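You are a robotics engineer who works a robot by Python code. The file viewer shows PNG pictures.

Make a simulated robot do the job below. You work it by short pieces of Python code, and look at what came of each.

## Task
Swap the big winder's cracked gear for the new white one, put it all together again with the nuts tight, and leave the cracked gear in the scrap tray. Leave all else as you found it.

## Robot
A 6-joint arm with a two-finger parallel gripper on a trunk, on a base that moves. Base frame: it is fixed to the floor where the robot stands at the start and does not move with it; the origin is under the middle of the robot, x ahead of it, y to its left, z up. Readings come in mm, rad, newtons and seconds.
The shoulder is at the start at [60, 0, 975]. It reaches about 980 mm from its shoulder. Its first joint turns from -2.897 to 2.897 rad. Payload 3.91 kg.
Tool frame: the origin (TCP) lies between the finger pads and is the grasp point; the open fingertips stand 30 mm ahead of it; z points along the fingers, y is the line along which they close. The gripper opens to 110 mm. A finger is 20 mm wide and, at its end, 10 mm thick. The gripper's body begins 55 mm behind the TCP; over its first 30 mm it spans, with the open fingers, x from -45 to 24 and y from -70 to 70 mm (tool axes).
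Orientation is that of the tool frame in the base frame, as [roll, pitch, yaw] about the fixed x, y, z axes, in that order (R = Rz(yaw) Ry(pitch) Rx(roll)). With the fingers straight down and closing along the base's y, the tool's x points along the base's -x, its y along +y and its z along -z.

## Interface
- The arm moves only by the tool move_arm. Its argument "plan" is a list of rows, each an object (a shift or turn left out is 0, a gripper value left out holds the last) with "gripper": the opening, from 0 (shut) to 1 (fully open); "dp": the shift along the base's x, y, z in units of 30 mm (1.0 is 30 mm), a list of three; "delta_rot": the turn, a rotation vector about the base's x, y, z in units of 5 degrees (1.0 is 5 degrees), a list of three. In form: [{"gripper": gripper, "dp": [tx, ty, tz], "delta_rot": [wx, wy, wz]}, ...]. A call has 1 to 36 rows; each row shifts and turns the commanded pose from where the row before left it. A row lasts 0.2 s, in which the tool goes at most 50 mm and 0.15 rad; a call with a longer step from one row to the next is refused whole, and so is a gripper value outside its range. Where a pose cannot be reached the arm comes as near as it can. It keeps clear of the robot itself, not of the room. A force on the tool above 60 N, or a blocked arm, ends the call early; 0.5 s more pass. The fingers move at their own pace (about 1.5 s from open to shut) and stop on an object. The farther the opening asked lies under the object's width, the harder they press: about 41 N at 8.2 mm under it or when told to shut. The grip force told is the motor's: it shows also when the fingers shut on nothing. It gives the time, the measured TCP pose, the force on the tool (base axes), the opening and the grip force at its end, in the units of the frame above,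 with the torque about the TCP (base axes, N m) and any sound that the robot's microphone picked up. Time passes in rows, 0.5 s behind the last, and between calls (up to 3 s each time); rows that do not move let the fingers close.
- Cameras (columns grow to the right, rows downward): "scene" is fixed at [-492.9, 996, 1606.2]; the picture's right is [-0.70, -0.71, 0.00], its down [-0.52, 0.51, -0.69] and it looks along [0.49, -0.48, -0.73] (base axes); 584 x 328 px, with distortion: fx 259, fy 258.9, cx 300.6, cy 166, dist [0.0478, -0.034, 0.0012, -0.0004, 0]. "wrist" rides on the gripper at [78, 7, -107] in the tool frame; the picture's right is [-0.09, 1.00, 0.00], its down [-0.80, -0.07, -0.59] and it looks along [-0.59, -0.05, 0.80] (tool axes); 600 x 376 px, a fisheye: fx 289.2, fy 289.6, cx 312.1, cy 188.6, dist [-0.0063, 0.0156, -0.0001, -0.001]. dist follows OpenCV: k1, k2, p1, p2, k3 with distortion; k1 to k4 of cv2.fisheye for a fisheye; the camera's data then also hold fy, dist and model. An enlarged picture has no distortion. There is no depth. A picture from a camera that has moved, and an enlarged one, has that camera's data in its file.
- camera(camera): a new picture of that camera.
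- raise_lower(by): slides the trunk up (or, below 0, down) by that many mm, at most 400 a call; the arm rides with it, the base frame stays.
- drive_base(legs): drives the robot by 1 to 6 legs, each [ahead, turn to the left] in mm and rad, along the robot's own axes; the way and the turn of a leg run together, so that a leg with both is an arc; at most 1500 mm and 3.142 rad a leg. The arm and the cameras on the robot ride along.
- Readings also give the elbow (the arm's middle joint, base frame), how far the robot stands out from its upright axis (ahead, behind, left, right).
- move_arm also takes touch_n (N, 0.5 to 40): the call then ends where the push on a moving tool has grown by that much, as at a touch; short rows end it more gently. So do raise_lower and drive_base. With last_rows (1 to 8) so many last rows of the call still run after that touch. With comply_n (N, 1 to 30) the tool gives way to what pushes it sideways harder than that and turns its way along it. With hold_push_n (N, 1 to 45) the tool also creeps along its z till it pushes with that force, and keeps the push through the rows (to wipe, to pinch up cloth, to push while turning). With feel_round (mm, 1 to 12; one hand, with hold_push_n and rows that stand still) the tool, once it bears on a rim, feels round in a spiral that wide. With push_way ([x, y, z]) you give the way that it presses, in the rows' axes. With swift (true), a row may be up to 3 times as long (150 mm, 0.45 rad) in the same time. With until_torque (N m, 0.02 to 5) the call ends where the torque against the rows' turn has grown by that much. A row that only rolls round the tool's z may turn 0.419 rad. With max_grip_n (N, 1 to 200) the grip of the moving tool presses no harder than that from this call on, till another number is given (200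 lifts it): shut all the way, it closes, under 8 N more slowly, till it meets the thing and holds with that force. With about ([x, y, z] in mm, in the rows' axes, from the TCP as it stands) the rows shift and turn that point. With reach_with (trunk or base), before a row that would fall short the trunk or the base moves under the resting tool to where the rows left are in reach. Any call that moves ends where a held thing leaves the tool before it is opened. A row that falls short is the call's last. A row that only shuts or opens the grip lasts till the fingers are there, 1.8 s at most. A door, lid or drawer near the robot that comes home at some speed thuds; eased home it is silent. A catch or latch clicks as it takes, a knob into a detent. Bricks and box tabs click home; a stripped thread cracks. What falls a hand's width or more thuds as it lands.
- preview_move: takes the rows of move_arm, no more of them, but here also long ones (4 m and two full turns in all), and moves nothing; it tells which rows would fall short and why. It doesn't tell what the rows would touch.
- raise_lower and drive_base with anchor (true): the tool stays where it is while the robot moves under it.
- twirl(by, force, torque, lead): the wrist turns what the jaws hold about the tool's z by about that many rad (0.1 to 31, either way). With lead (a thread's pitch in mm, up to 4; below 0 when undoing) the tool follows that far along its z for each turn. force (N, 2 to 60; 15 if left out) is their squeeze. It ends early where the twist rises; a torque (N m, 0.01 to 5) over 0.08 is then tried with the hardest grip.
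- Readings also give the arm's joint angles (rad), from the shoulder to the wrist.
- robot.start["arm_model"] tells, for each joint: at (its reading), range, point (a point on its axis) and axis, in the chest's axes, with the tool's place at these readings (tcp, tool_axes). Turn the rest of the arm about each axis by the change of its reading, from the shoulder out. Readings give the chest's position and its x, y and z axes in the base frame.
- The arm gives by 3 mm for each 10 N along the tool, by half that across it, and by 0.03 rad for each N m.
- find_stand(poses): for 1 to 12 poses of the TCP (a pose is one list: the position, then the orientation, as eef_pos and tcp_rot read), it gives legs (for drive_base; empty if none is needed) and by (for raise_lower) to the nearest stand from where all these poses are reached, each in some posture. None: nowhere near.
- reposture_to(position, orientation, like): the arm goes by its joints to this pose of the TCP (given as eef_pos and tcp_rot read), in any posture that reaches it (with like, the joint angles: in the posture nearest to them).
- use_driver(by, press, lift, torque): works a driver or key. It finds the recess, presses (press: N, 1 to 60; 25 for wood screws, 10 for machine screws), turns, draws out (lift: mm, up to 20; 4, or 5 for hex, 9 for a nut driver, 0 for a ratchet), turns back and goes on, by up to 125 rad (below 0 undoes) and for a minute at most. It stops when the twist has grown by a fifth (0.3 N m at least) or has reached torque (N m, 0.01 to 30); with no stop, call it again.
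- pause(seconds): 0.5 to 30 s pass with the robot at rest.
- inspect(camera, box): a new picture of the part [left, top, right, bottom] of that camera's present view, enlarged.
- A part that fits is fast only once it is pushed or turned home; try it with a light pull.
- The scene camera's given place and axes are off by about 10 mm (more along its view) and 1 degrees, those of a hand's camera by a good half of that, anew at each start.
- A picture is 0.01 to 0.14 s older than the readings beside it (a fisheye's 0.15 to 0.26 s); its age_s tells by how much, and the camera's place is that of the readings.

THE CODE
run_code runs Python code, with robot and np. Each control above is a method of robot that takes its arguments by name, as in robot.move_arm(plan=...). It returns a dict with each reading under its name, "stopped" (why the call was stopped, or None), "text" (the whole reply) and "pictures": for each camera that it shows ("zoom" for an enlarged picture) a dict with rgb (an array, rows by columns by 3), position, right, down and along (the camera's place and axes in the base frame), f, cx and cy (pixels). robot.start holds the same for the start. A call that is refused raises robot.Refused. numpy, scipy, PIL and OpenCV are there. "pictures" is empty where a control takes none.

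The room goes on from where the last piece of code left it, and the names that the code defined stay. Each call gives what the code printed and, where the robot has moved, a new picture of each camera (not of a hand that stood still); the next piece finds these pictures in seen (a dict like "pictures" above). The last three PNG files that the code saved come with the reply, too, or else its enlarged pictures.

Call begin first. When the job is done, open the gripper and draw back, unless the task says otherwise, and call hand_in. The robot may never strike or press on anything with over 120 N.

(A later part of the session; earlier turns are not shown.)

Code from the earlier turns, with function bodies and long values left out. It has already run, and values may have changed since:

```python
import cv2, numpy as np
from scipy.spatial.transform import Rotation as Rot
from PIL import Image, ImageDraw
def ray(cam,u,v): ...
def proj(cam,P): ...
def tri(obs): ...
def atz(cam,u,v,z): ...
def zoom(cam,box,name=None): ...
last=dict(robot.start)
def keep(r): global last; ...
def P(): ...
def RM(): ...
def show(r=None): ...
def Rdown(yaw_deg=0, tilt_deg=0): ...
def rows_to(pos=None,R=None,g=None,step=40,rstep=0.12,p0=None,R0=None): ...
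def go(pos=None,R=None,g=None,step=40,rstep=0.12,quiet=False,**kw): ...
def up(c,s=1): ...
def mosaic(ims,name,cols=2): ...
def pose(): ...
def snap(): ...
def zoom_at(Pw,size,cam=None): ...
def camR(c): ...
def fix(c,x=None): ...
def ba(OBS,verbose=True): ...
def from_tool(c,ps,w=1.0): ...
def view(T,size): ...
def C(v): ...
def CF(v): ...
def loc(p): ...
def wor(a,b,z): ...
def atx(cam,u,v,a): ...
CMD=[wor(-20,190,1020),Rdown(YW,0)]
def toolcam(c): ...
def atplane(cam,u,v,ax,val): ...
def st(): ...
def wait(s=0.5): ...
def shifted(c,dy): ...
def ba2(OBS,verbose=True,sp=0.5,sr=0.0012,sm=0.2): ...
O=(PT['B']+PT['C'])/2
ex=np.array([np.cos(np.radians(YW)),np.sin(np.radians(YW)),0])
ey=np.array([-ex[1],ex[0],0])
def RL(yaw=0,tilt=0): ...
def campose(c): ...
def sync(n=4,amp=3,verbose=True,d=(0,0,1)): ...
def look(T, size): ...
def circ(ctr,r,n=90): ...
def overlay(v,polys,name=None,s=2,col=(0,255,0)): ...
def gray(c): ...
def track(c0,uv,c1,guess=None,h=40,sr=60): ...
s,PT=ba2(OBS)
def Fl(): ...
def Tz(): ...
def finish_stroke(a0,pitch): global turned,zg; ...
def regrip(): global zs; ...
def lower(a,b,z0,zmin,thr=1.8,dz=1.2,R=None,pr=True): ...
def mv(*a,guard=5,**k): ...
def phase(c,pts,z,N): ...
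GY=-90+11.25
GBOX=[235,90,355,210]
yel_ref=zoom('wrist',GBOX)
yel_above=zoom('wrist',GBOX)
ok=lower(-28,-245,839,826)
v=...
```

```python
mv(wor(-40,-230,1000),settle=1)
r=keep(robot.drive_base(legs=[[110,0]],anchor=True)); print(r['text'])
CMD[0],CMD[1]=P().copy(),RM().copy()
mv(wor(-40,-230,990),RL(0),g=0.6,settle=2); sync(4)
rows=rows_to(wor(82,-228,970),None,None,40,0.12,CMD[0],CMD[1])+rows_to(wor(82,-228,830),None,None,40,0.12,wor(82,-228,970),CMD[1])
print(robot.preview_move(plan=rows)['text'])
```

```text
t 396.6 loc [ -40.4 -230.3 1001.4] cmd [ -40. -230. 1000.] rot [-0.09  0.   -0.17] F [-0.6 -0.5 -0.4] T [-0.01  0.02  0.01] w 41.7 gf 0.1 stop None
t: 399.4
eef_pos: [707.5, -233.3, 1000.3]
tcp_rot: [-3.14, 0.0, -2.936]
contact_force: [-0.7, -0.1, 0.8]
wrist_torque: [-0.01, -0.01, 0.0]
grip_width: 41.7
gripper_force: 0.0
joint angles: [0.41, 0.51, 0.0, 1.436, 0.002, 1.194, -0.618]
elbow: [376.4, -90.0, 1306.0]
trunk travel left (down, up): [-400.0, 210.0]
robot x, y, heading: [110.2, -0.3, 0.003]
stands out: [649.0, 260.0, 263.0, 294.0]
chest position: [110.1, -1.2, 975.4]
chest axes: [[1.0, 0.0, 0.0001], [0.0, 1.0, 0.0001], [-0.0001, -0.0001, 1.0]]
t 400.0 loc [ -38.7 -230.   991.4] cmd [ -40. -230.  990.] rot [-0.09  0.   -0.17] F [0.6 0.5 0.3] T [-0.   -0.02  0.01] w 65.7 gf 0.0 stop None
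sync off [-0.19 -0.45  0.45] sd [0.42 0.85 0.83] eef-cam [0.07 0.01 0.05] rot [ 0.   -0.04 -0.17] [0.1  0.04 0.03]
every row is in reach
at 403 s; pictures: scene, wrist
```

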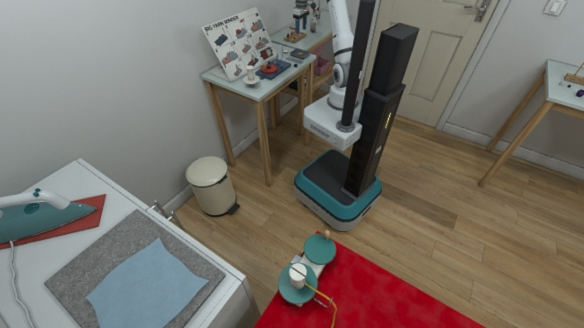

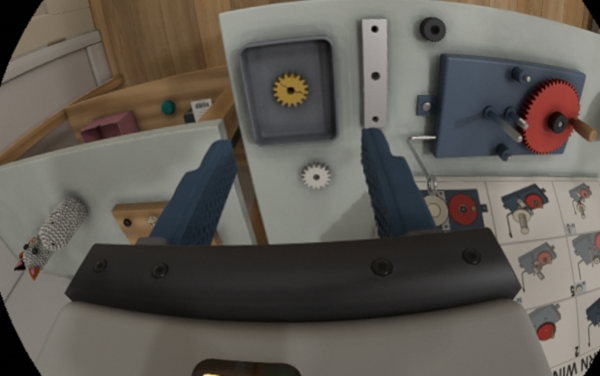

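```python
from scipy.ndimage import map_coordinates
from scipy.optimize import minimize
def rect(cam,rgb,ctr,z,half=25,res=0.1,frame=None):
    # top-down picture of the plane at height z round ctr (local axes); rows: +ex downward, cols: +ey
    g=np.arange(-half,half+1e-9,res); A,B=np.meshgrid(g,g,indexing='ij')
    if frame is None: Pw=O+(ctr[0]+A)[...,None]*ex+(ctr[1]+B)[...,None]*ey+[0,0,z]
    else: Pw=np.stack([ctr[0]-A,ctr[1]+B,np.full_like(A,z)],-1)
    d=Pw-cam['position']; x,y,w=d@cam['right'],d@cam['down'],d@cam['along']
    return cv2.remap(rgb,(cam['cx']+cam['f']*x/w).astype(np.float32),(cam['cy']+cam['f']*y/w).astype(np.float32),cv2.INTER_CUBIC)
def gearpoly(ph,N=16,rt=17.7,rr=13.5):
    pts=[]
    for k in range(N):
        a=ph+360/N*k
        for da,r in [(-6.0,rr),(-5.0,16),(-1.6,rt),(1.6,rt),(5.0,16),(6.0,rr)]:
            pts.append(r*np.array([np.cos(np.radians(a+da)),np.sin(np.radians(a+da))]))
    return np.array(pts+pts[:1])
def fitgear(img,half=25,res=0.1,p0=(0,0,0),bright=True):
    G=cv2.GaussianBlur(cv2.cvtColor(img,cv2.COLOR_RGB2GRAY).astype(np.float32),(0,0),1.5)
    def samp(p,r,a): 
        return map_coordinates(G,[(p[0]+r*np.cos(a)+half)/res,(p[1]+r*np.sin(a)+half)/res],order=1)
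    k=np.arange(16)*2*np.pi/16
    def cost(p):
        a=k+np.radians(p[2]); sc=p[3]; s=0
        for r,w in [(14.3,5.9),(15.2,5.6),(16,4.8),(16.8,3.6)]:
            for sg in(-1,1):
                s+=(samp(p,r*sc,a+sg*np.radians(w-1.3))-samp(p,r*sc,a+sg*np.radians(w+1.3))).mean()
        s+=2*(samp(p,13.0*sc,a+np.pi/16)-samp(p,13.9*sc,a+np.pi/16)).mean()
        return -s
    best=min(([cost([p0[0]+dx,p0[1]+dy,ph,1]),p0[0]+dx,p0[1]+dy,ph] for dx in np.arange(-3,3.1,.5) for dy in np.arange(-3,3.1,.5) for ph in np.arange(-11.25,11.25,1.5)))
    r=minimize(cost,best[1:]+[1],method='Nelder-Mead',options=dict(initial_simplex=np.array(best[1:]+[1])+np.r_[np.zeros((1,4)),np.diag([.3,.3,1,.01])]))
    im=Image.fromarray(img); d=ImageDraw.Draw(im); q=gearpoly(r.x[2])*r.x[3]+r.x[:2]
    d.line([((b+half)/res,(a+half)/res) for a,b in q],fill=(0,255,0))
    return r.x,im
mv(wor(82,-228,970),RL(-5),g=0.5,settle=1)
mv(wor(82,-228,885),step=15,settle=2,touch_n=5)
g2=view(wor(82,-228,810),90)
p,im=fitgear(rect(C(g2),g2['zoom']['rgb'],(82,-228),810)); print(p)
mosaic([Image.fromarray(g2['zoom']['rgb']),im],'m1.png',2)
```

```text
t 404.4 loc [  82.  -227.3  969.9] cmd [  82. -228.  970.] rot [ 0.38  0.1  -4.75] F [ 0.2  0.5 -0.8] T [-0.02  0.    0.  ] w 54.5 gf 0.1 stop None
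t 408.4 loc [  82.8 -229.   882.9] cmd [  82. -228.  885.] rot [ 0.38  0.1  -4.75] F [-0.4 -0.1 -0.1] T [-0.02 -0.01 -0.01] w 54.5 gf 0.1 stop None
[ 0.336 -1.112  6.081  1.   ]
at 409 s; pictures: scene, wrist, m1.png
```

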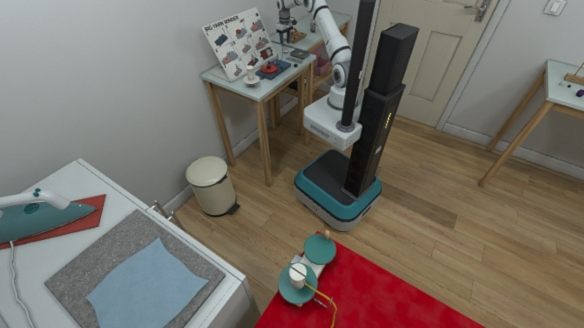

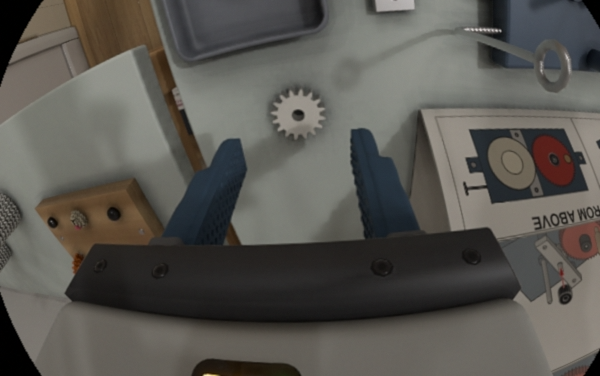

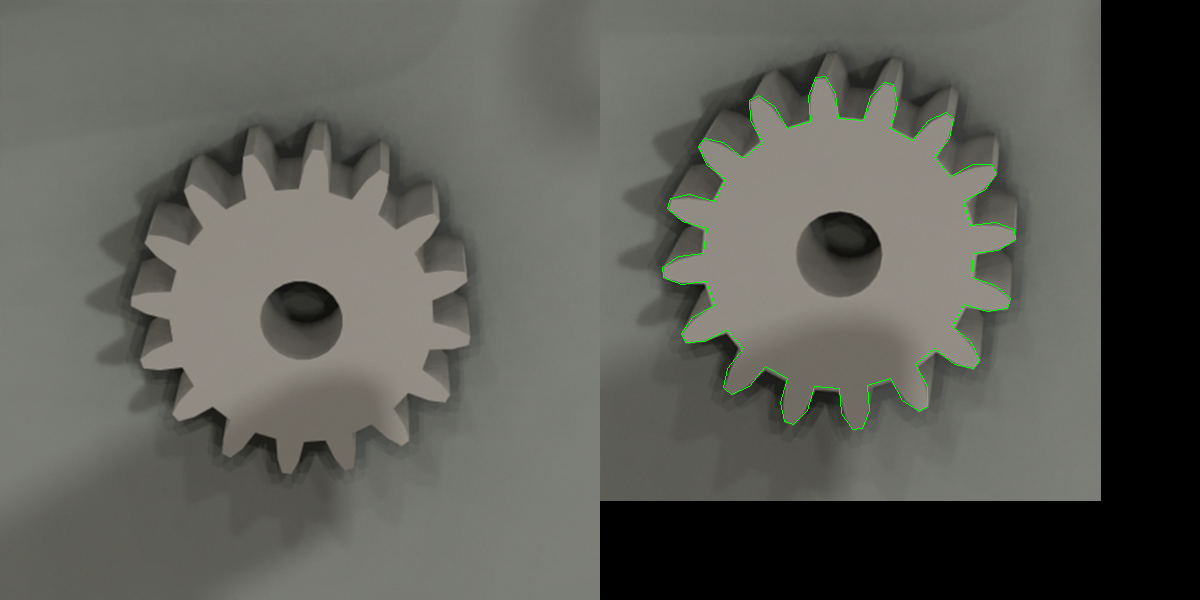

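```python
CMD[1]=Rot.from_rotvec(np.radians(0.3)*ex+np.radians(0.2)*np.array([0,0,1])).as_matrix()@CMD[1]
mv(wor(82.3,-229,845),RL(-5.17),g=0.42,step=10,settle=2,touch_n=5)
mv(wor(82.3,-229,832),step=4,settle=2,touch_n=4)
mv(g=0,settle=3,max_grip_n=30); wait()
w_ref0=zoom('wrist',GBOX)
mv(wor(82.3,-229,880),step=8,settle=2)
w_ref=zoom('wrist',GBOX)
for nm,c in (('yellow',yel_above),('white',w_ref)):
    tcam=toolcam(c); p,im=fitgear(rect(tcam,c['rgb'],(0,0),21,frame='tool')); print(nm,p)
mosaic([Image.fromarray(w_ref0['rgb']),Image.fromarray(w_ref['rgb']),im],'m1.png',3)
```

```text
t 411.1 loc [  83.3 -228.8  844.5] cmd [  82.3 -229.   845. ] rot [-0.27 -0.16 -5.04] F [ 0.2 -0.   0.6] T [-0.02  0.   -0.01] w 46.3 gf 0.0 stop None
t 412.7 loc [  82.6 -228.   831.5] cmd [  82.3 -229.   832. ] rot [-0.33 -0.16 -5.16] F [0.2 0.4 0.5] T [-0.   -0.02  0.  ] w 46.3 gf 0.0 stop None
t 414.2 loc [  82.7 -228.6  831.5] cmd [  82.3 -229.   832. ] rot [-0.21  0.01 -5.04] F [ 0.5 -0.4 -0.2] T [0.   0.01 0.02] w 33.7 gf 24.7 stop None
t 414.8 loc [  82.7 -228.6  831.5] cmd [  82.3 -229.   832. ] rot [-0.21  0.01 -5.04] F [-0.   0.3 -0.2] T [-0.   -0.01 -0.02] w 33.7 gf 25.0 stop None
t 416.7 loc [  82.7 -229.6  880.5] cmd [  82.3 -229.   880. ] rot [-0.21  0.01 -5.04] F [0.1 0.1 1.5] T [-0.01  0.03  0.01] w 33.7 gf 24.3 stop None
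yellow [  1.001  -0.103 -11.251   0.981]
white [-1.049 -0.    -9.968  1.008]
at 417 s; pictures: scene, wrist, m1.png
```

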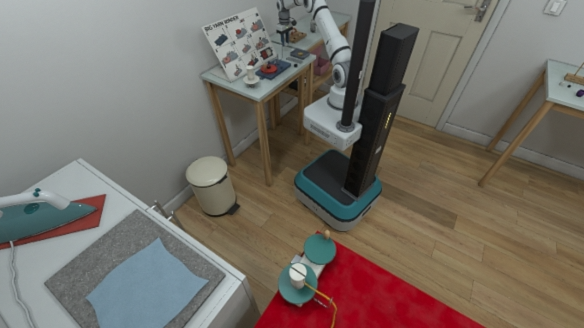

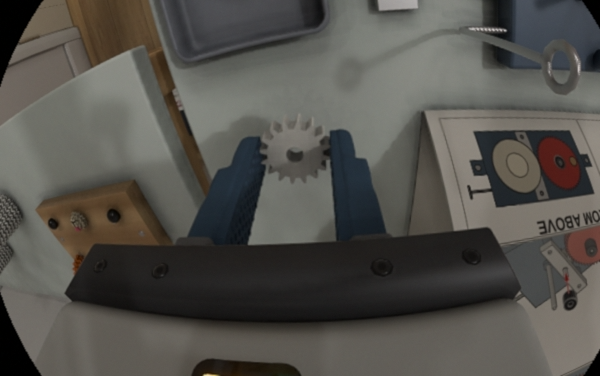

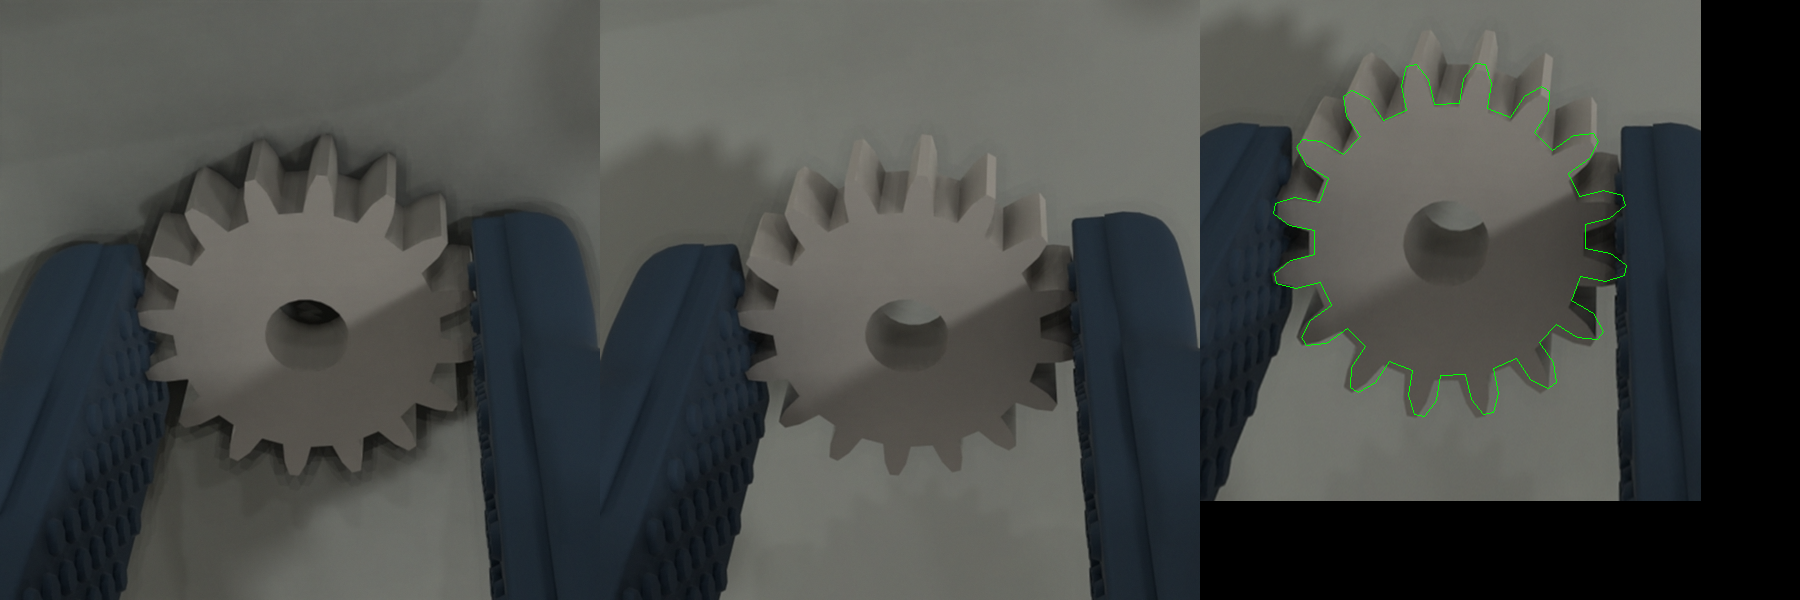

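```python
wb=atplane(toolcam(w_ref),306.5,335,2,21.5); yb=atplane(toolcam(yel_above),311.5,350,2,20.8); print('white bore',wb,'yellow bore',yb)
print('stud top in yellow seated',atplane(toolcam(yel_ref),294,473,2,856.8-857.2))
mv(wor(82.3,-229,970),step=20,settle=1)
mv(wor(0,0,970),RL(GY),step=25,settle=1)
sync(4); mv(wor(0,0,945),RL(GY),settle=2)
h1=view(wor(0,0,850),200)
overlay(h1,[[PT[k]] for k in 'ABCNS']+[circ(PT['N'],3)],'m1.png')
```

```text
white bore [ 0.528 -0.464 21.5  ] yellow bore [-0.881 -0.072 20.8  ]
stud top in yellow seated [-1.317 -0.609 -0.4  ]
t 418.2 loc [  82.9 -229.   969.2] cmd [  82.3 -229.   970. ] rot [-0.21  0.01 -5.04] F [-0.2 -0.2  0.1] T [-0.01 -0.04 -0.02] w 33.7 gf 24.3 stop None
t 421.1 loc [  2.2  -0.6 969.1] cmd [  0.   0. 970.] rot [ -0.06   0.37 -78.73] F [-0.   0.9  0.3] T [ 0.02 -0.01  0.  ] w 33.7 gf 24.4 stop None
sync off [ 1.21  0.09 -0.3 ] sd [1.13 0.69 0.41] eef-cam [-0.7  -0.76  0.45] rot [0.08 0.33 0.09] [0.03 0.03 0.04]
t 425.4 loc [ -1.4  -0.3 946.5] cmd [  0.   0. 945.] rot [ -0.28  -0.09 -78.62] F [-0.6  0.  -0.1] T [-0.01  0.02  0.01] w 33.7 gf 24.5 stop None
at 426 s; pictures: scene, wrist, m1.png
```

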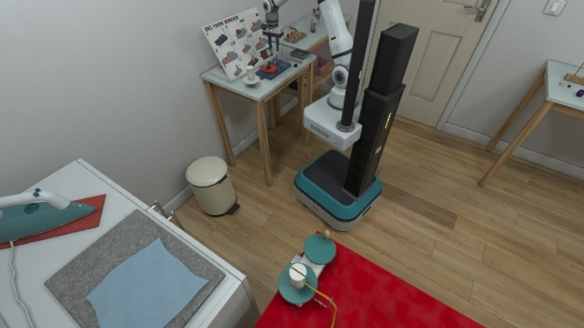

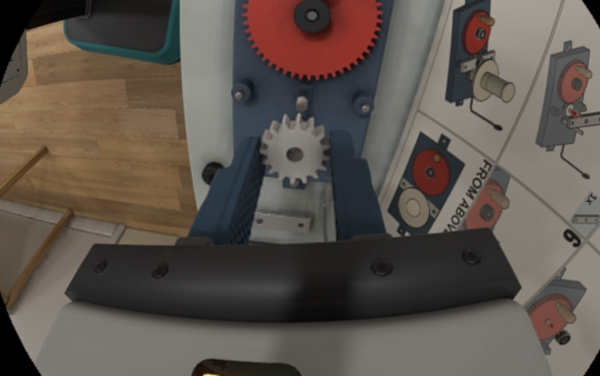

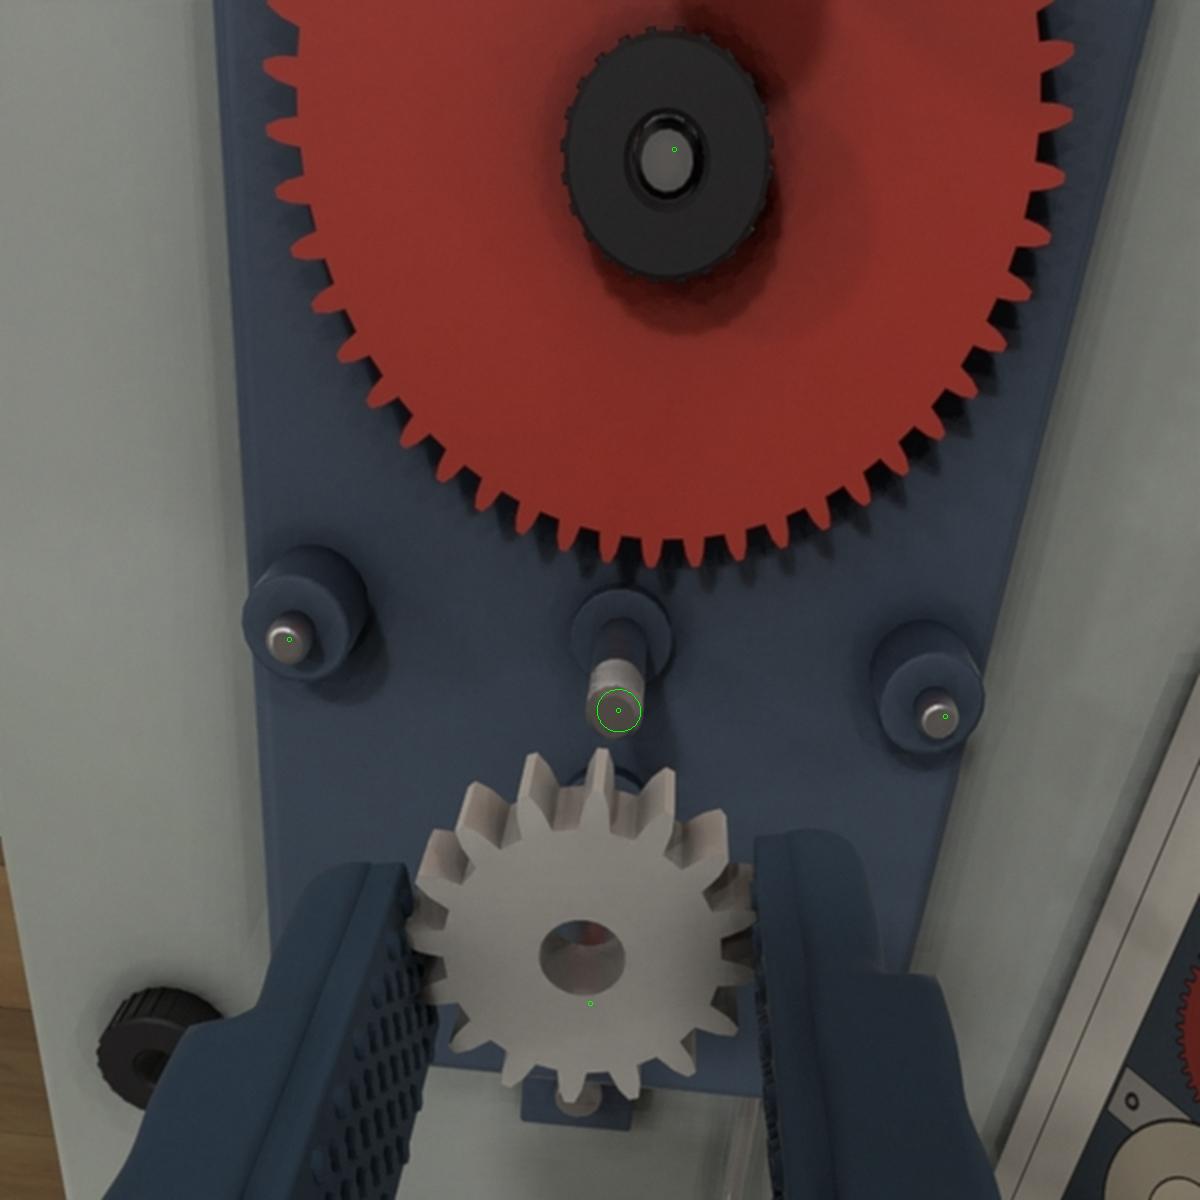

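```python
GT=np.array([0.25,-1.0])
mv(wor(*GT,905),step=10,settle=2,touch_n=4)
mv(wor(*GT,892),step=3,settle=2,touch_n=3)
h2=view(wor(0,0,850),220)
p_,R_=h2['pose']; pc,Rc=campose(h2['full']); pm=(p_+pc)/2
print(loc(pm),loc(pm+R_@wb))
overlay(h2,[[PT[k]] for k in 'ABC'],'m1.png')
```

```text
t 428.4 loc [ -0.9  -1.9 905.1] cmd [  0.3  -1.  905. ] rot [ -0.28  -0.09 -78.62] F [0.3 0.3 0.2] T [-0.    0.03 -0.02] w 33.7 gf 24.9 stop None
t 430.0 loc [ -1.2  -1.9 892.1] cmd [  0.3  -1.  892. ] rot [ -0.28  -0.09 -78.62] F [ 0.4 -0.1 -0.5] T [ 0.02 -0.01  0.02] w 33.7 gf 23.9 stop None
[ -1.239  -2.062 892.745] [ -1.836  -1.731 871.244]
at 431 s; pictures: scene, wrist, m1.png
```

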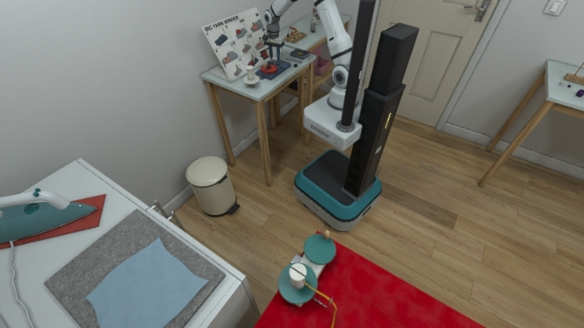

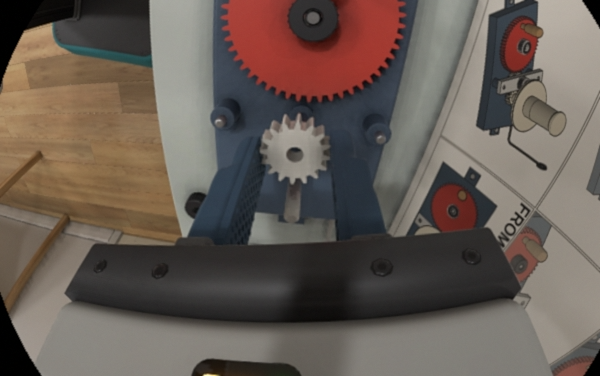

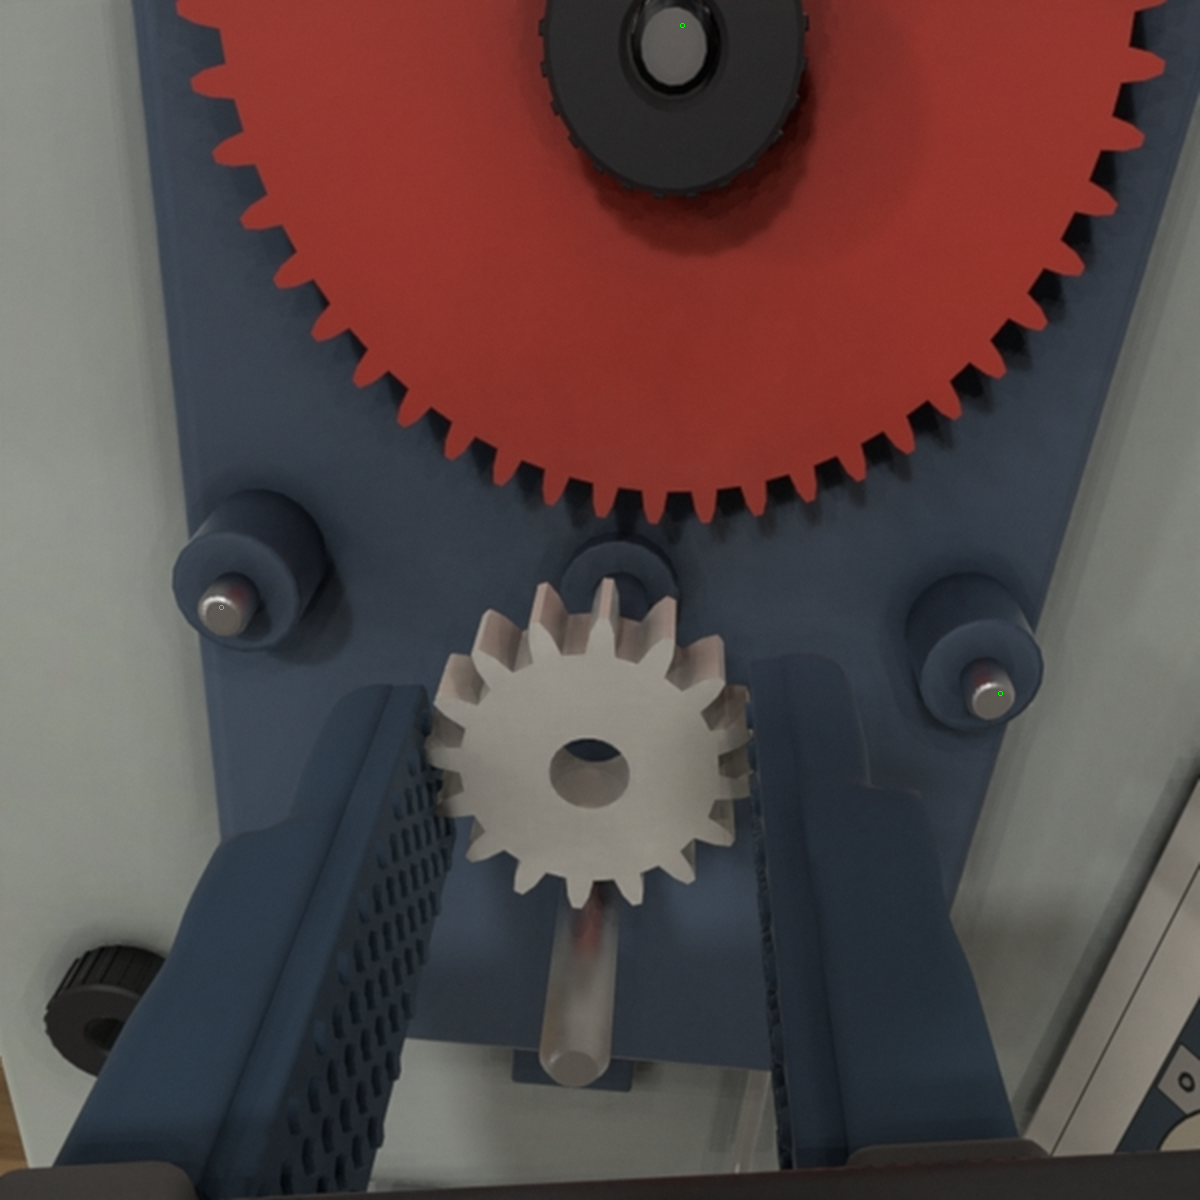

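```python
def px2(u,w): return ((u+0.5)/2-0.5,(w+0.5)/2-0.5)
c=C(h2)
pB=loc(atz(c,*px2(220,617),844.4)); pC=loc(atz(c,*px2(991,701),844.4)); pA=loc(atz(c,*px2(673,46),848.1)); pS=loc(atz(c,*px2(572,1068),886.1))
bore=loc(atz(c,*px2(589.5,773),pm[2]-21.5))
print(pB,pC,pA,pS,'mid',(pB+pC)/2,'bore',bore)
d=((pB+pC)/2-bore)[:2]; print('need',d)
# landing error is drawn anew at each move: move the tracked pose by the mean reading offset, the aim by what the picture says
CMD[0]=CMD[0]+0.8*(-1.3*ex-0.9*ey)
GT=loc(pm)[:2]+d; print(GT)
mv(wor(*GT,891),settle=3)
ok=lower(*GT,891,880,thr=3.5,dz=1.5)
```

```text
[-48.109  -1.264 844.4  ] [ 46.98   -1.138 844.4  ] [ -0.496  62.181 848.1  ] [ -0.599 -30.801 886.1  ] mid [ -0.565  -1.201 844.4  ] bore [ -1.802  -1.787 871.245]
need [1.238 0.586]
[-0.002 -1.476]
t 431.4 loc [ -0.8  -0.7 891.8] cmd [ -0.   -1.5 891. ] rot [ -0.28  -0.09 -78.62] F [ 0.6 -0.3  0.8] T [-0.   -0.01 -0.02] w 33.7 gf 23.8 stop None
889.5 [ -0.1  -0.2 889.1] [-0.2 -0.2 -0.2] [0.01, 0.0, 0.02]
888.0 [  0.1  -1.7 889. ] [ 0.1 -0.5 -0.4] [-0.03, 0.01, -0.01]
886.5 [  0.3  -1.5 887.4] [-0.6  0.3 -0.1] [-0.02, 0.03, 0.02]
885.0 [  0.7  -0.8 885.3] [-0.1 -1.4  1.2] [-0.04, 0.0, -0.01]
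883.5 [  1.6  -2.1 885.4] [-0.5 -2.   4.4] [-0.03, 0.04, 0.02]
at 436 s; pictures: scene, wrist
```

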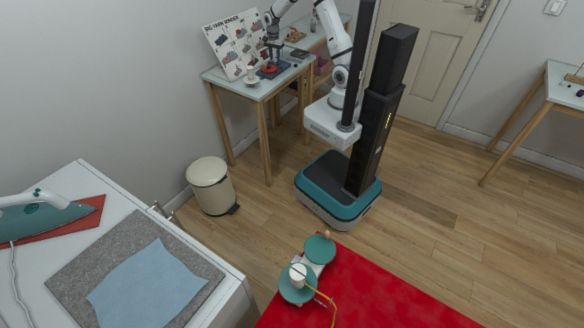

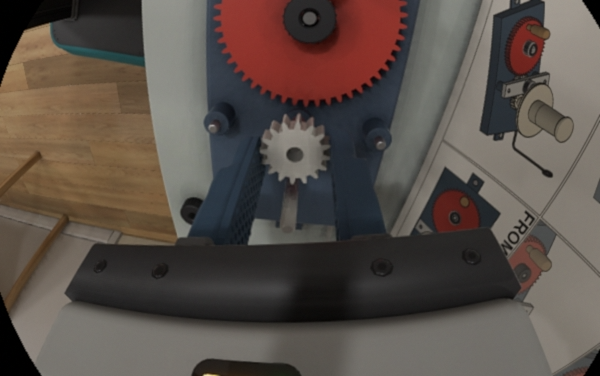

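```python
k=zoom('wrist',GBOX)
h3=view(wor(0,0,850),220); st()
overlay(h3,[[PT[k_]] for k_ in 'ABC'],'m2.png')
mosaic([Image.fromarray(w_ref['rgb']),Image.fromarray(k['rgb'])],'m1.png',2)
```

```text
t 436.4 loc [  1.6  -2.1 885.3] cmd [ -0.   -1.5 883.5] rot [ -0.31  -0.23 -78.62] F [ 0.2 -1.4  4.1] T [-0.07  0.01  0.  ] w 33.7 gf 24.7 stop None
at 436 s; pictures: scene, wrist, m2.png, m1.png
```

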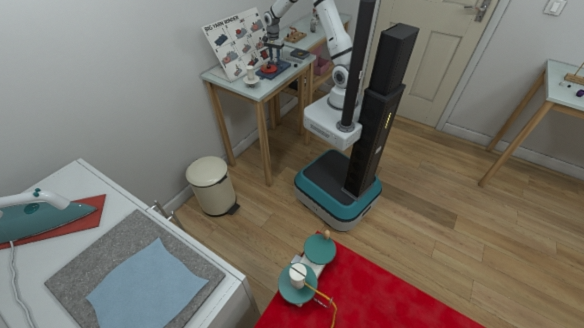

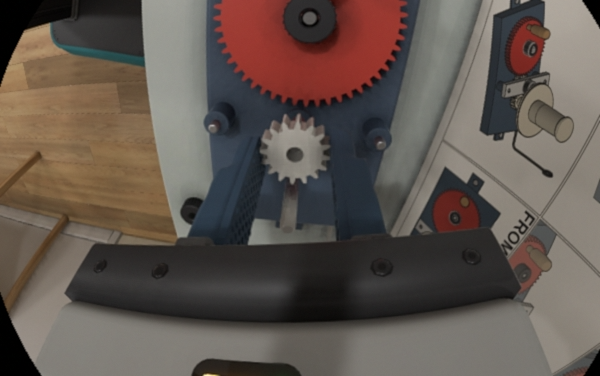

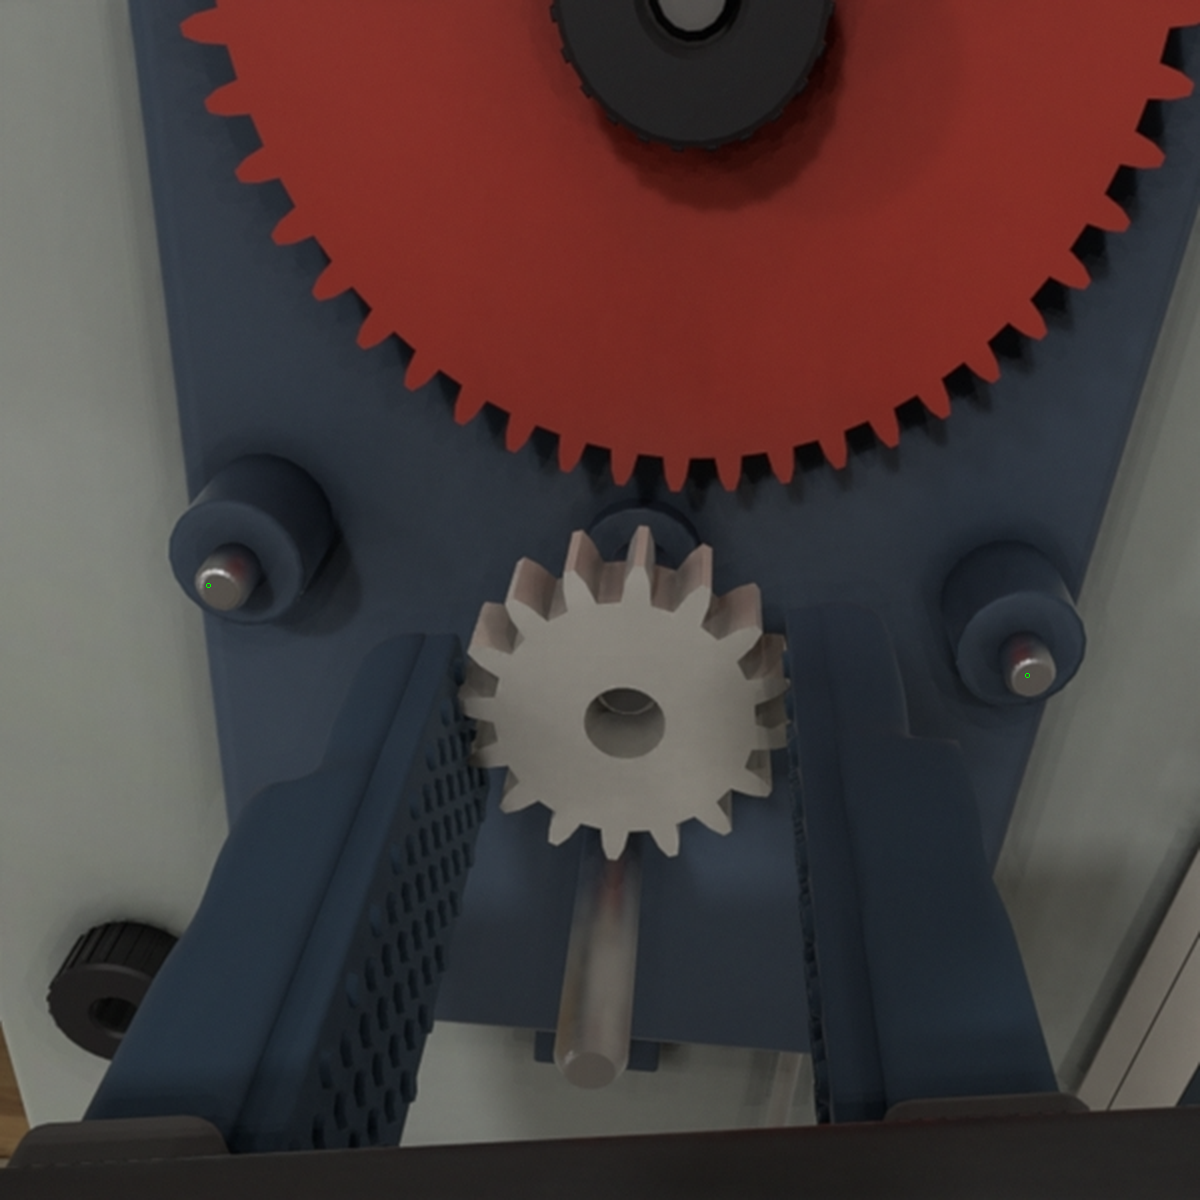

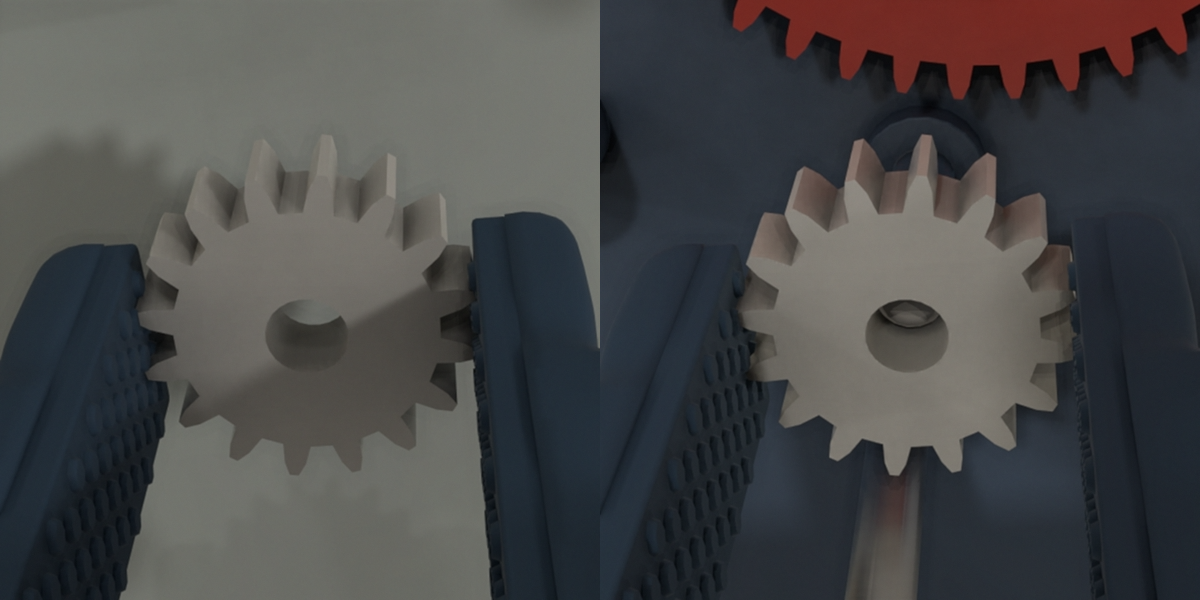

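```python
def insert(xy,z0,zmin,R=None,dz=1.0,fmax=8,k=0.12,maxn=45,pr=True):
    xy=np.array(xy,float); z=z0; n=0; stuck=0
    while z>zmin and n<maxn:
        n+=1
        F=Fl(); xy+=np.clip(k*F[:2],-0.6,0.6)*(np.abs(F[:2])>0.8)
        if F[2]<fmax: z-=dz; stuck=0
        else:
            stuck+=1
            if stuck>2: break
        mv(wor(*xy,z),R,settle=3,quiet=True)
        if pr: print(round(z,1),xy.round(2),loc(P()).round(1),Fl().round(1),last['wrist_torque'],last['stopped'] or '')
        if last['stopped']: break
    return xy,z
GT,zc=insert(GT+[0,-0.2],883.5,869,dz=1.2,fmax=7)
k=zoom('wrist',GBOX); mosaic([Image.fromarray(yel_ref['rgb']),Image.fromarray(k['rgb'])],'m1.png',2)
```

```text
882.3 [-0.   -1.84] [  1.3  -1.6 882.6] [-0.2 -0.1  0. ] [-0.01, -0.01, 0.02] 
881.1 [-0.   -1.84] [  0.2  -0.8 882.2] [ 0.3 -3.1  0.6] [-0.04, -0.04, -0.03] 
879.9 [-0.   -2.22] [  0.2  -1.9 880.3] [ 0.   0.  -0.1] [0.0, 0.02, 0.03] 
878.7 [-0.   -2.22] [  0.9  -2.2 880.8] [-0.2  0.8 -0.3] [0.0, -0.04, -0.01] 
877.5 [-0.   -2.22] [  0.5  -2.  877.5] [-0.1 -0.1  0. ] [0.03, -0.05, -0.01] 
876.3 [-0.   -2.22] [  0.9  -2.2 876.8] [-0.3  0.1 -0.3] [-0.01, -0.03, 0.04] 
875.1 [-0.   -2.22] [  0.6  -2.2 874.9] [-1.1 -0.7 -0.4] [0.0, 0.04, -0.01] 
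873.9 [-0.13 -2.22] [  0.8  -2.4 874.5] [-0.2 -0.1 -0.5] [0.0, 0.0, 0.02] 
872.7 [-0.13 -2.22] [ -0.9  -2.8 874. ] [-0.3 -2.6  0.8] [-0.07, -0.04, -0.02] 
871.5 [-0.13 -2.53] [  0.   -0.9 872. ] [ 0.3 -0.2  0.3] [-0.02, 0.0, 0.01] 
870.3 [-0.13 -2.53] [  0.3  -2.7 870.6] [-0.8 -0.4 -0.1] [0.01, 0.01, 0.02] 
869.1 [-0.23 -2.53] [  0.7  -1.6 869.8] [ 0.6 -2.2  1.1] [-0.07, -0.06, -0.04] 
867.9 [-0.23 -2.79] [  0.8  -1.7 869.5] [-0.6  0.4  0.9] [-0.04, 0.0, 0.0]
at 448 s; pictures: scene, wrist, m1.png
```

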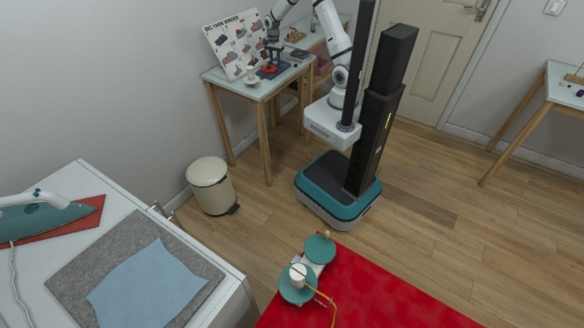

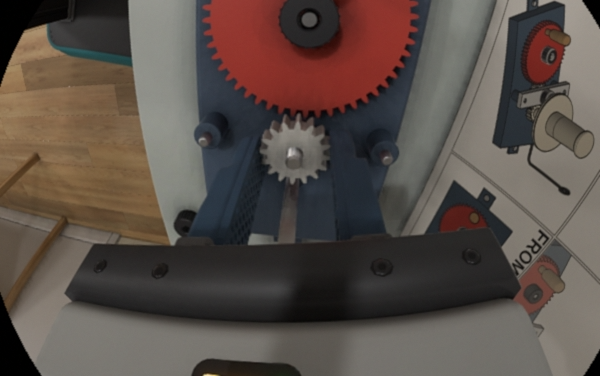

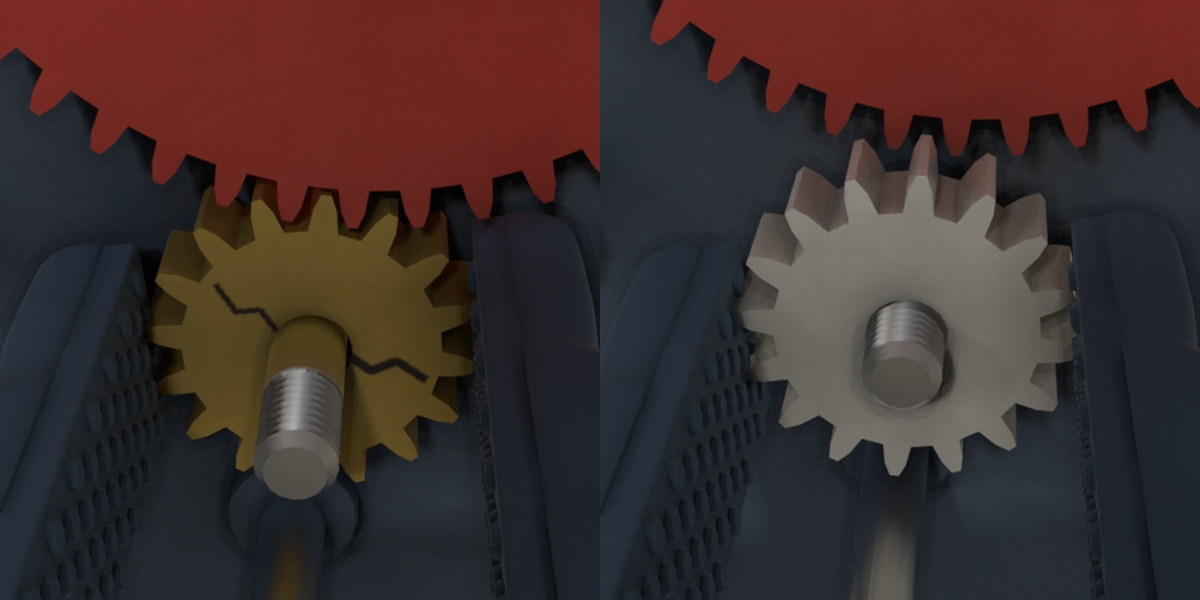

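```python
GT,zc=insert(GT,zc,853,dz=1.0,fmax=4.5)
k=zoom('wrist',GBOX); mosaic([Image.fromarray(yel_ref['rgb']),Image.fromarray(k['rgb'])],'m1.png',2)
```

```text
866.9 [-0.23 -2.79] [ -0.4  -2.3 867.2] [ 1.4  1.5 -0.1] [0.01, -0.06, 0.0] 
865.9 [-0.05 -2.6 ] [  0.4  -2.7 864.8] [ 0.4 -0.3  0. ] [0.0, 0.02, 0.01] 
864.9 [-0.05 -2.6 ] [  0.4  -2.4 864.4] [0.2 0.2 1.1] [0.01, -0.01, -0.01] 
863.9 [-0.05 -2.6 ] [  0.3  -3.3 863.8] [ 0.7  0.5 -0.7] [0.02, -0.01, -0.02] 
862.9 [-0.05 -2.6 ] [  0.5  -3.4 863.5] [-0.5  0.1  0.5] [-0.01, 0.01, 0.01] 
861.9 [-0.05 -2.6 ] [  1.8  -2.6 862.5] [ 0.2  0.5 -0.2] [0.01, -0.02, -0.01] 
860.9 [-0.05 -2.6 ] [  1.3  -3.4 861.3] [-0.6 -1.3 -0.6] [0.0, 0.02, -0.01] 
859.9 [-0.05 -2.76] [  0.4  -2.2 860.4] [ 0.1 -2.2  0.6] [-0.05, -0.01, -0.01] 
858.9 [-0.05 -3.02] [  0.5  -2.2 860.1] [ 0.3 -0.8 -0.8] [-0.02, -0.01, 0.03] 
857.9 [-0.05 -3.02] [  0.4  -2.8 857.7] [ 0.  -0.3 -0.4] [-0.04, -0.03, -0.03] 
856.9 [-0.05 -3.02] [  0.   -2.9 856.9] [ 0.6  0.7 -0.6] [-0.01, -0.04, -0.01] 
855.9 [-0.05 -3.02] [  0.2  -2.9 856.6] [ 0.6  0.5 -0.5] [0.02, 0.01, 0.05] 
854.9 [-0.05 -3.02] [ -0.5  -2.5 856.2] [-0.3  0.6 -1. ] [0.02, 0.02, 0.01] 
853.9 [-0.05 -3.02] [ -0.4  -2.5 855.9] [0.1 0.6 2.4] [0.01, 0.04, -0.03] 
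852.9 [-0.05 -3.02] [ -0.7  -1.9 855.9] [ 0.4 -1.3  3.2] [0.01, 0.02, 0.05]
at 462 s; pictures: scene, wrist, m1.png
```

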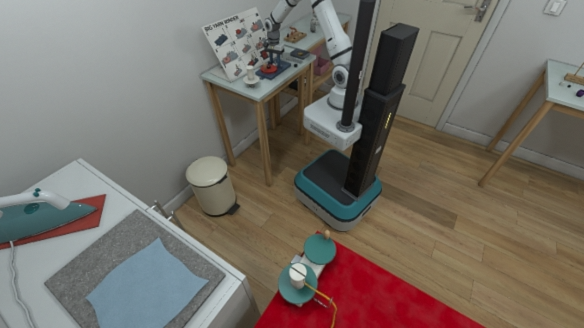

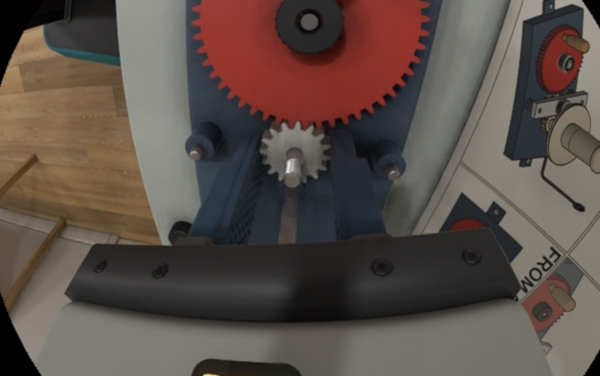

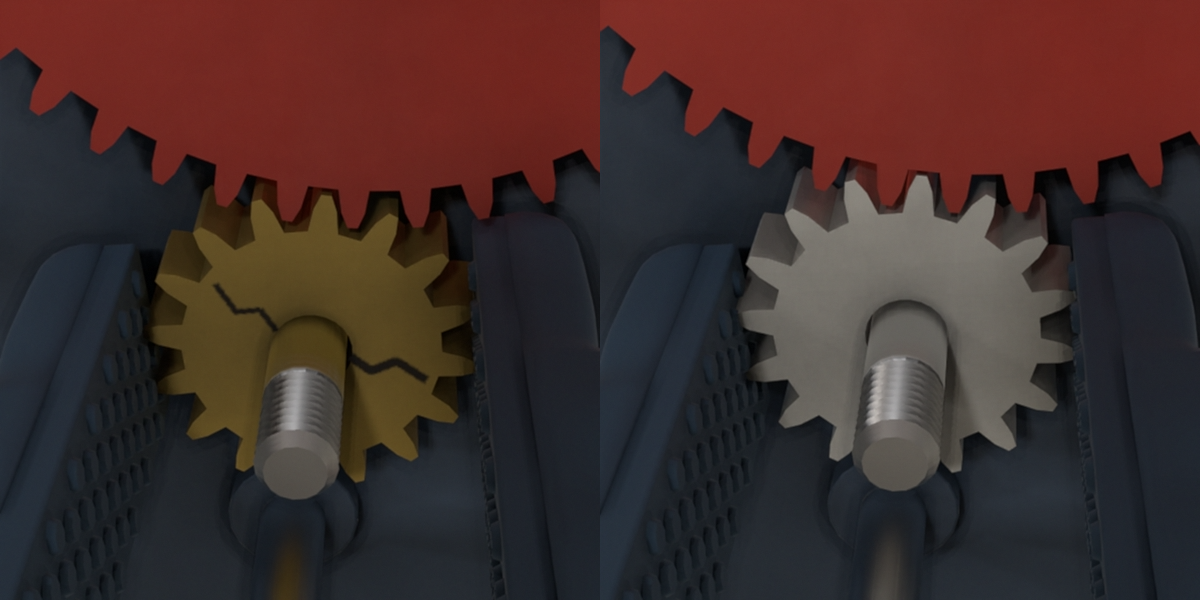

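```python
mv(wor(*GT,855),settle=1)
mv(g=0.38,settle=3)
mv(wor(*GT,930),step=10,settle=2,touch_n=5)
w1=view(wor(0,0,836),110)
p,im=fitgear(rect(C(w1),w1['zoom']['rgb'],(0,-1),836)); print(p)
mv(wor(0,0,965),settle=1)
mv(wor(-54,-160,965),RL(0),g=0.31,step=25,settle=1)
sync(4); mv(wor(-54,-160,900),RL(0),step=20,settle=2)
b3=view(wor(-35,-160,808),220)
mosaic([Image.fromarray(w1['zoom']['rgb']),im],'m1.png',2)
overlay(b3,[circ(wor(-35+d_,-160,808),4.3) for d_ in (-48,0,48)],'m2.png')
```

```text
t 462.1 loc [ -0.6  -1.9 855.9] cmd [ -0.1  -3.  855. ] rot [ -0.23  -0.13 -78.68] F [-0.2  0.2  1. ] T [-0.02  0.    0.02] w 33.7 gf 24.5 stop None
t 463.5 loc [  0.   -0.9 854.8] cmd [ -0.1  -3.  855. ] rot [ -0.23  -0.13 -78.68] F [ 0.4 -0.7  0.2] T [-0.   -0.01  0.01] w 41.4 gf 0.0 stop None
t 467.1 loc [  2.8  -1.8 929. ] cmd [ -0.1  -3.  930. ] rot [ -0.23  -0.13 -78.68] F [ 0.6 -0.2 -0.4] T [-0.01  0.    0.01] w 41.4 gf 0.0 stop None
[ 0.885  0.415 -0.05   0.99 ]
t 468.3 loc [  0.5   1.4 965.8] cmd [  0.   0. 965.] rot [ -0.23  -0.13 -78.68] F [-0.2  1.   1.2] T [ 0.03  0.01 -0.01] w 41.4 gf 0.0 stop None
t 471.2 loc [ -52.5 -161.4  964.6] cmd [ -54. -160.  965.] rot [ 0.26 -0.06 -0.11] F [ 0.7 -0.6  0.1] T [ 0.02  0.01 -0.01] w 34.7 gf 0.1 stop None
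sync off [ 1.52 -0.88  0.27] sd [0.85 0.89 0.61] eef-cam [ 0.09 -0.68 -0.84] rot [ 0.31 -0.06 -0.19] [0.07 0.06 0.07]
t 475.6 loc [ -53.5 -159.8  900. ] cmd [ -54. -160.  900.] rot [-0.09 -0.34 -0.17] F [-0.4 -0.1 -0.7] T [ 0.01 -0.    0.03] w 34.7 gf 0.1 stop None
at 476 s; pictures: scene, wrist, m1.png, m2.png
```

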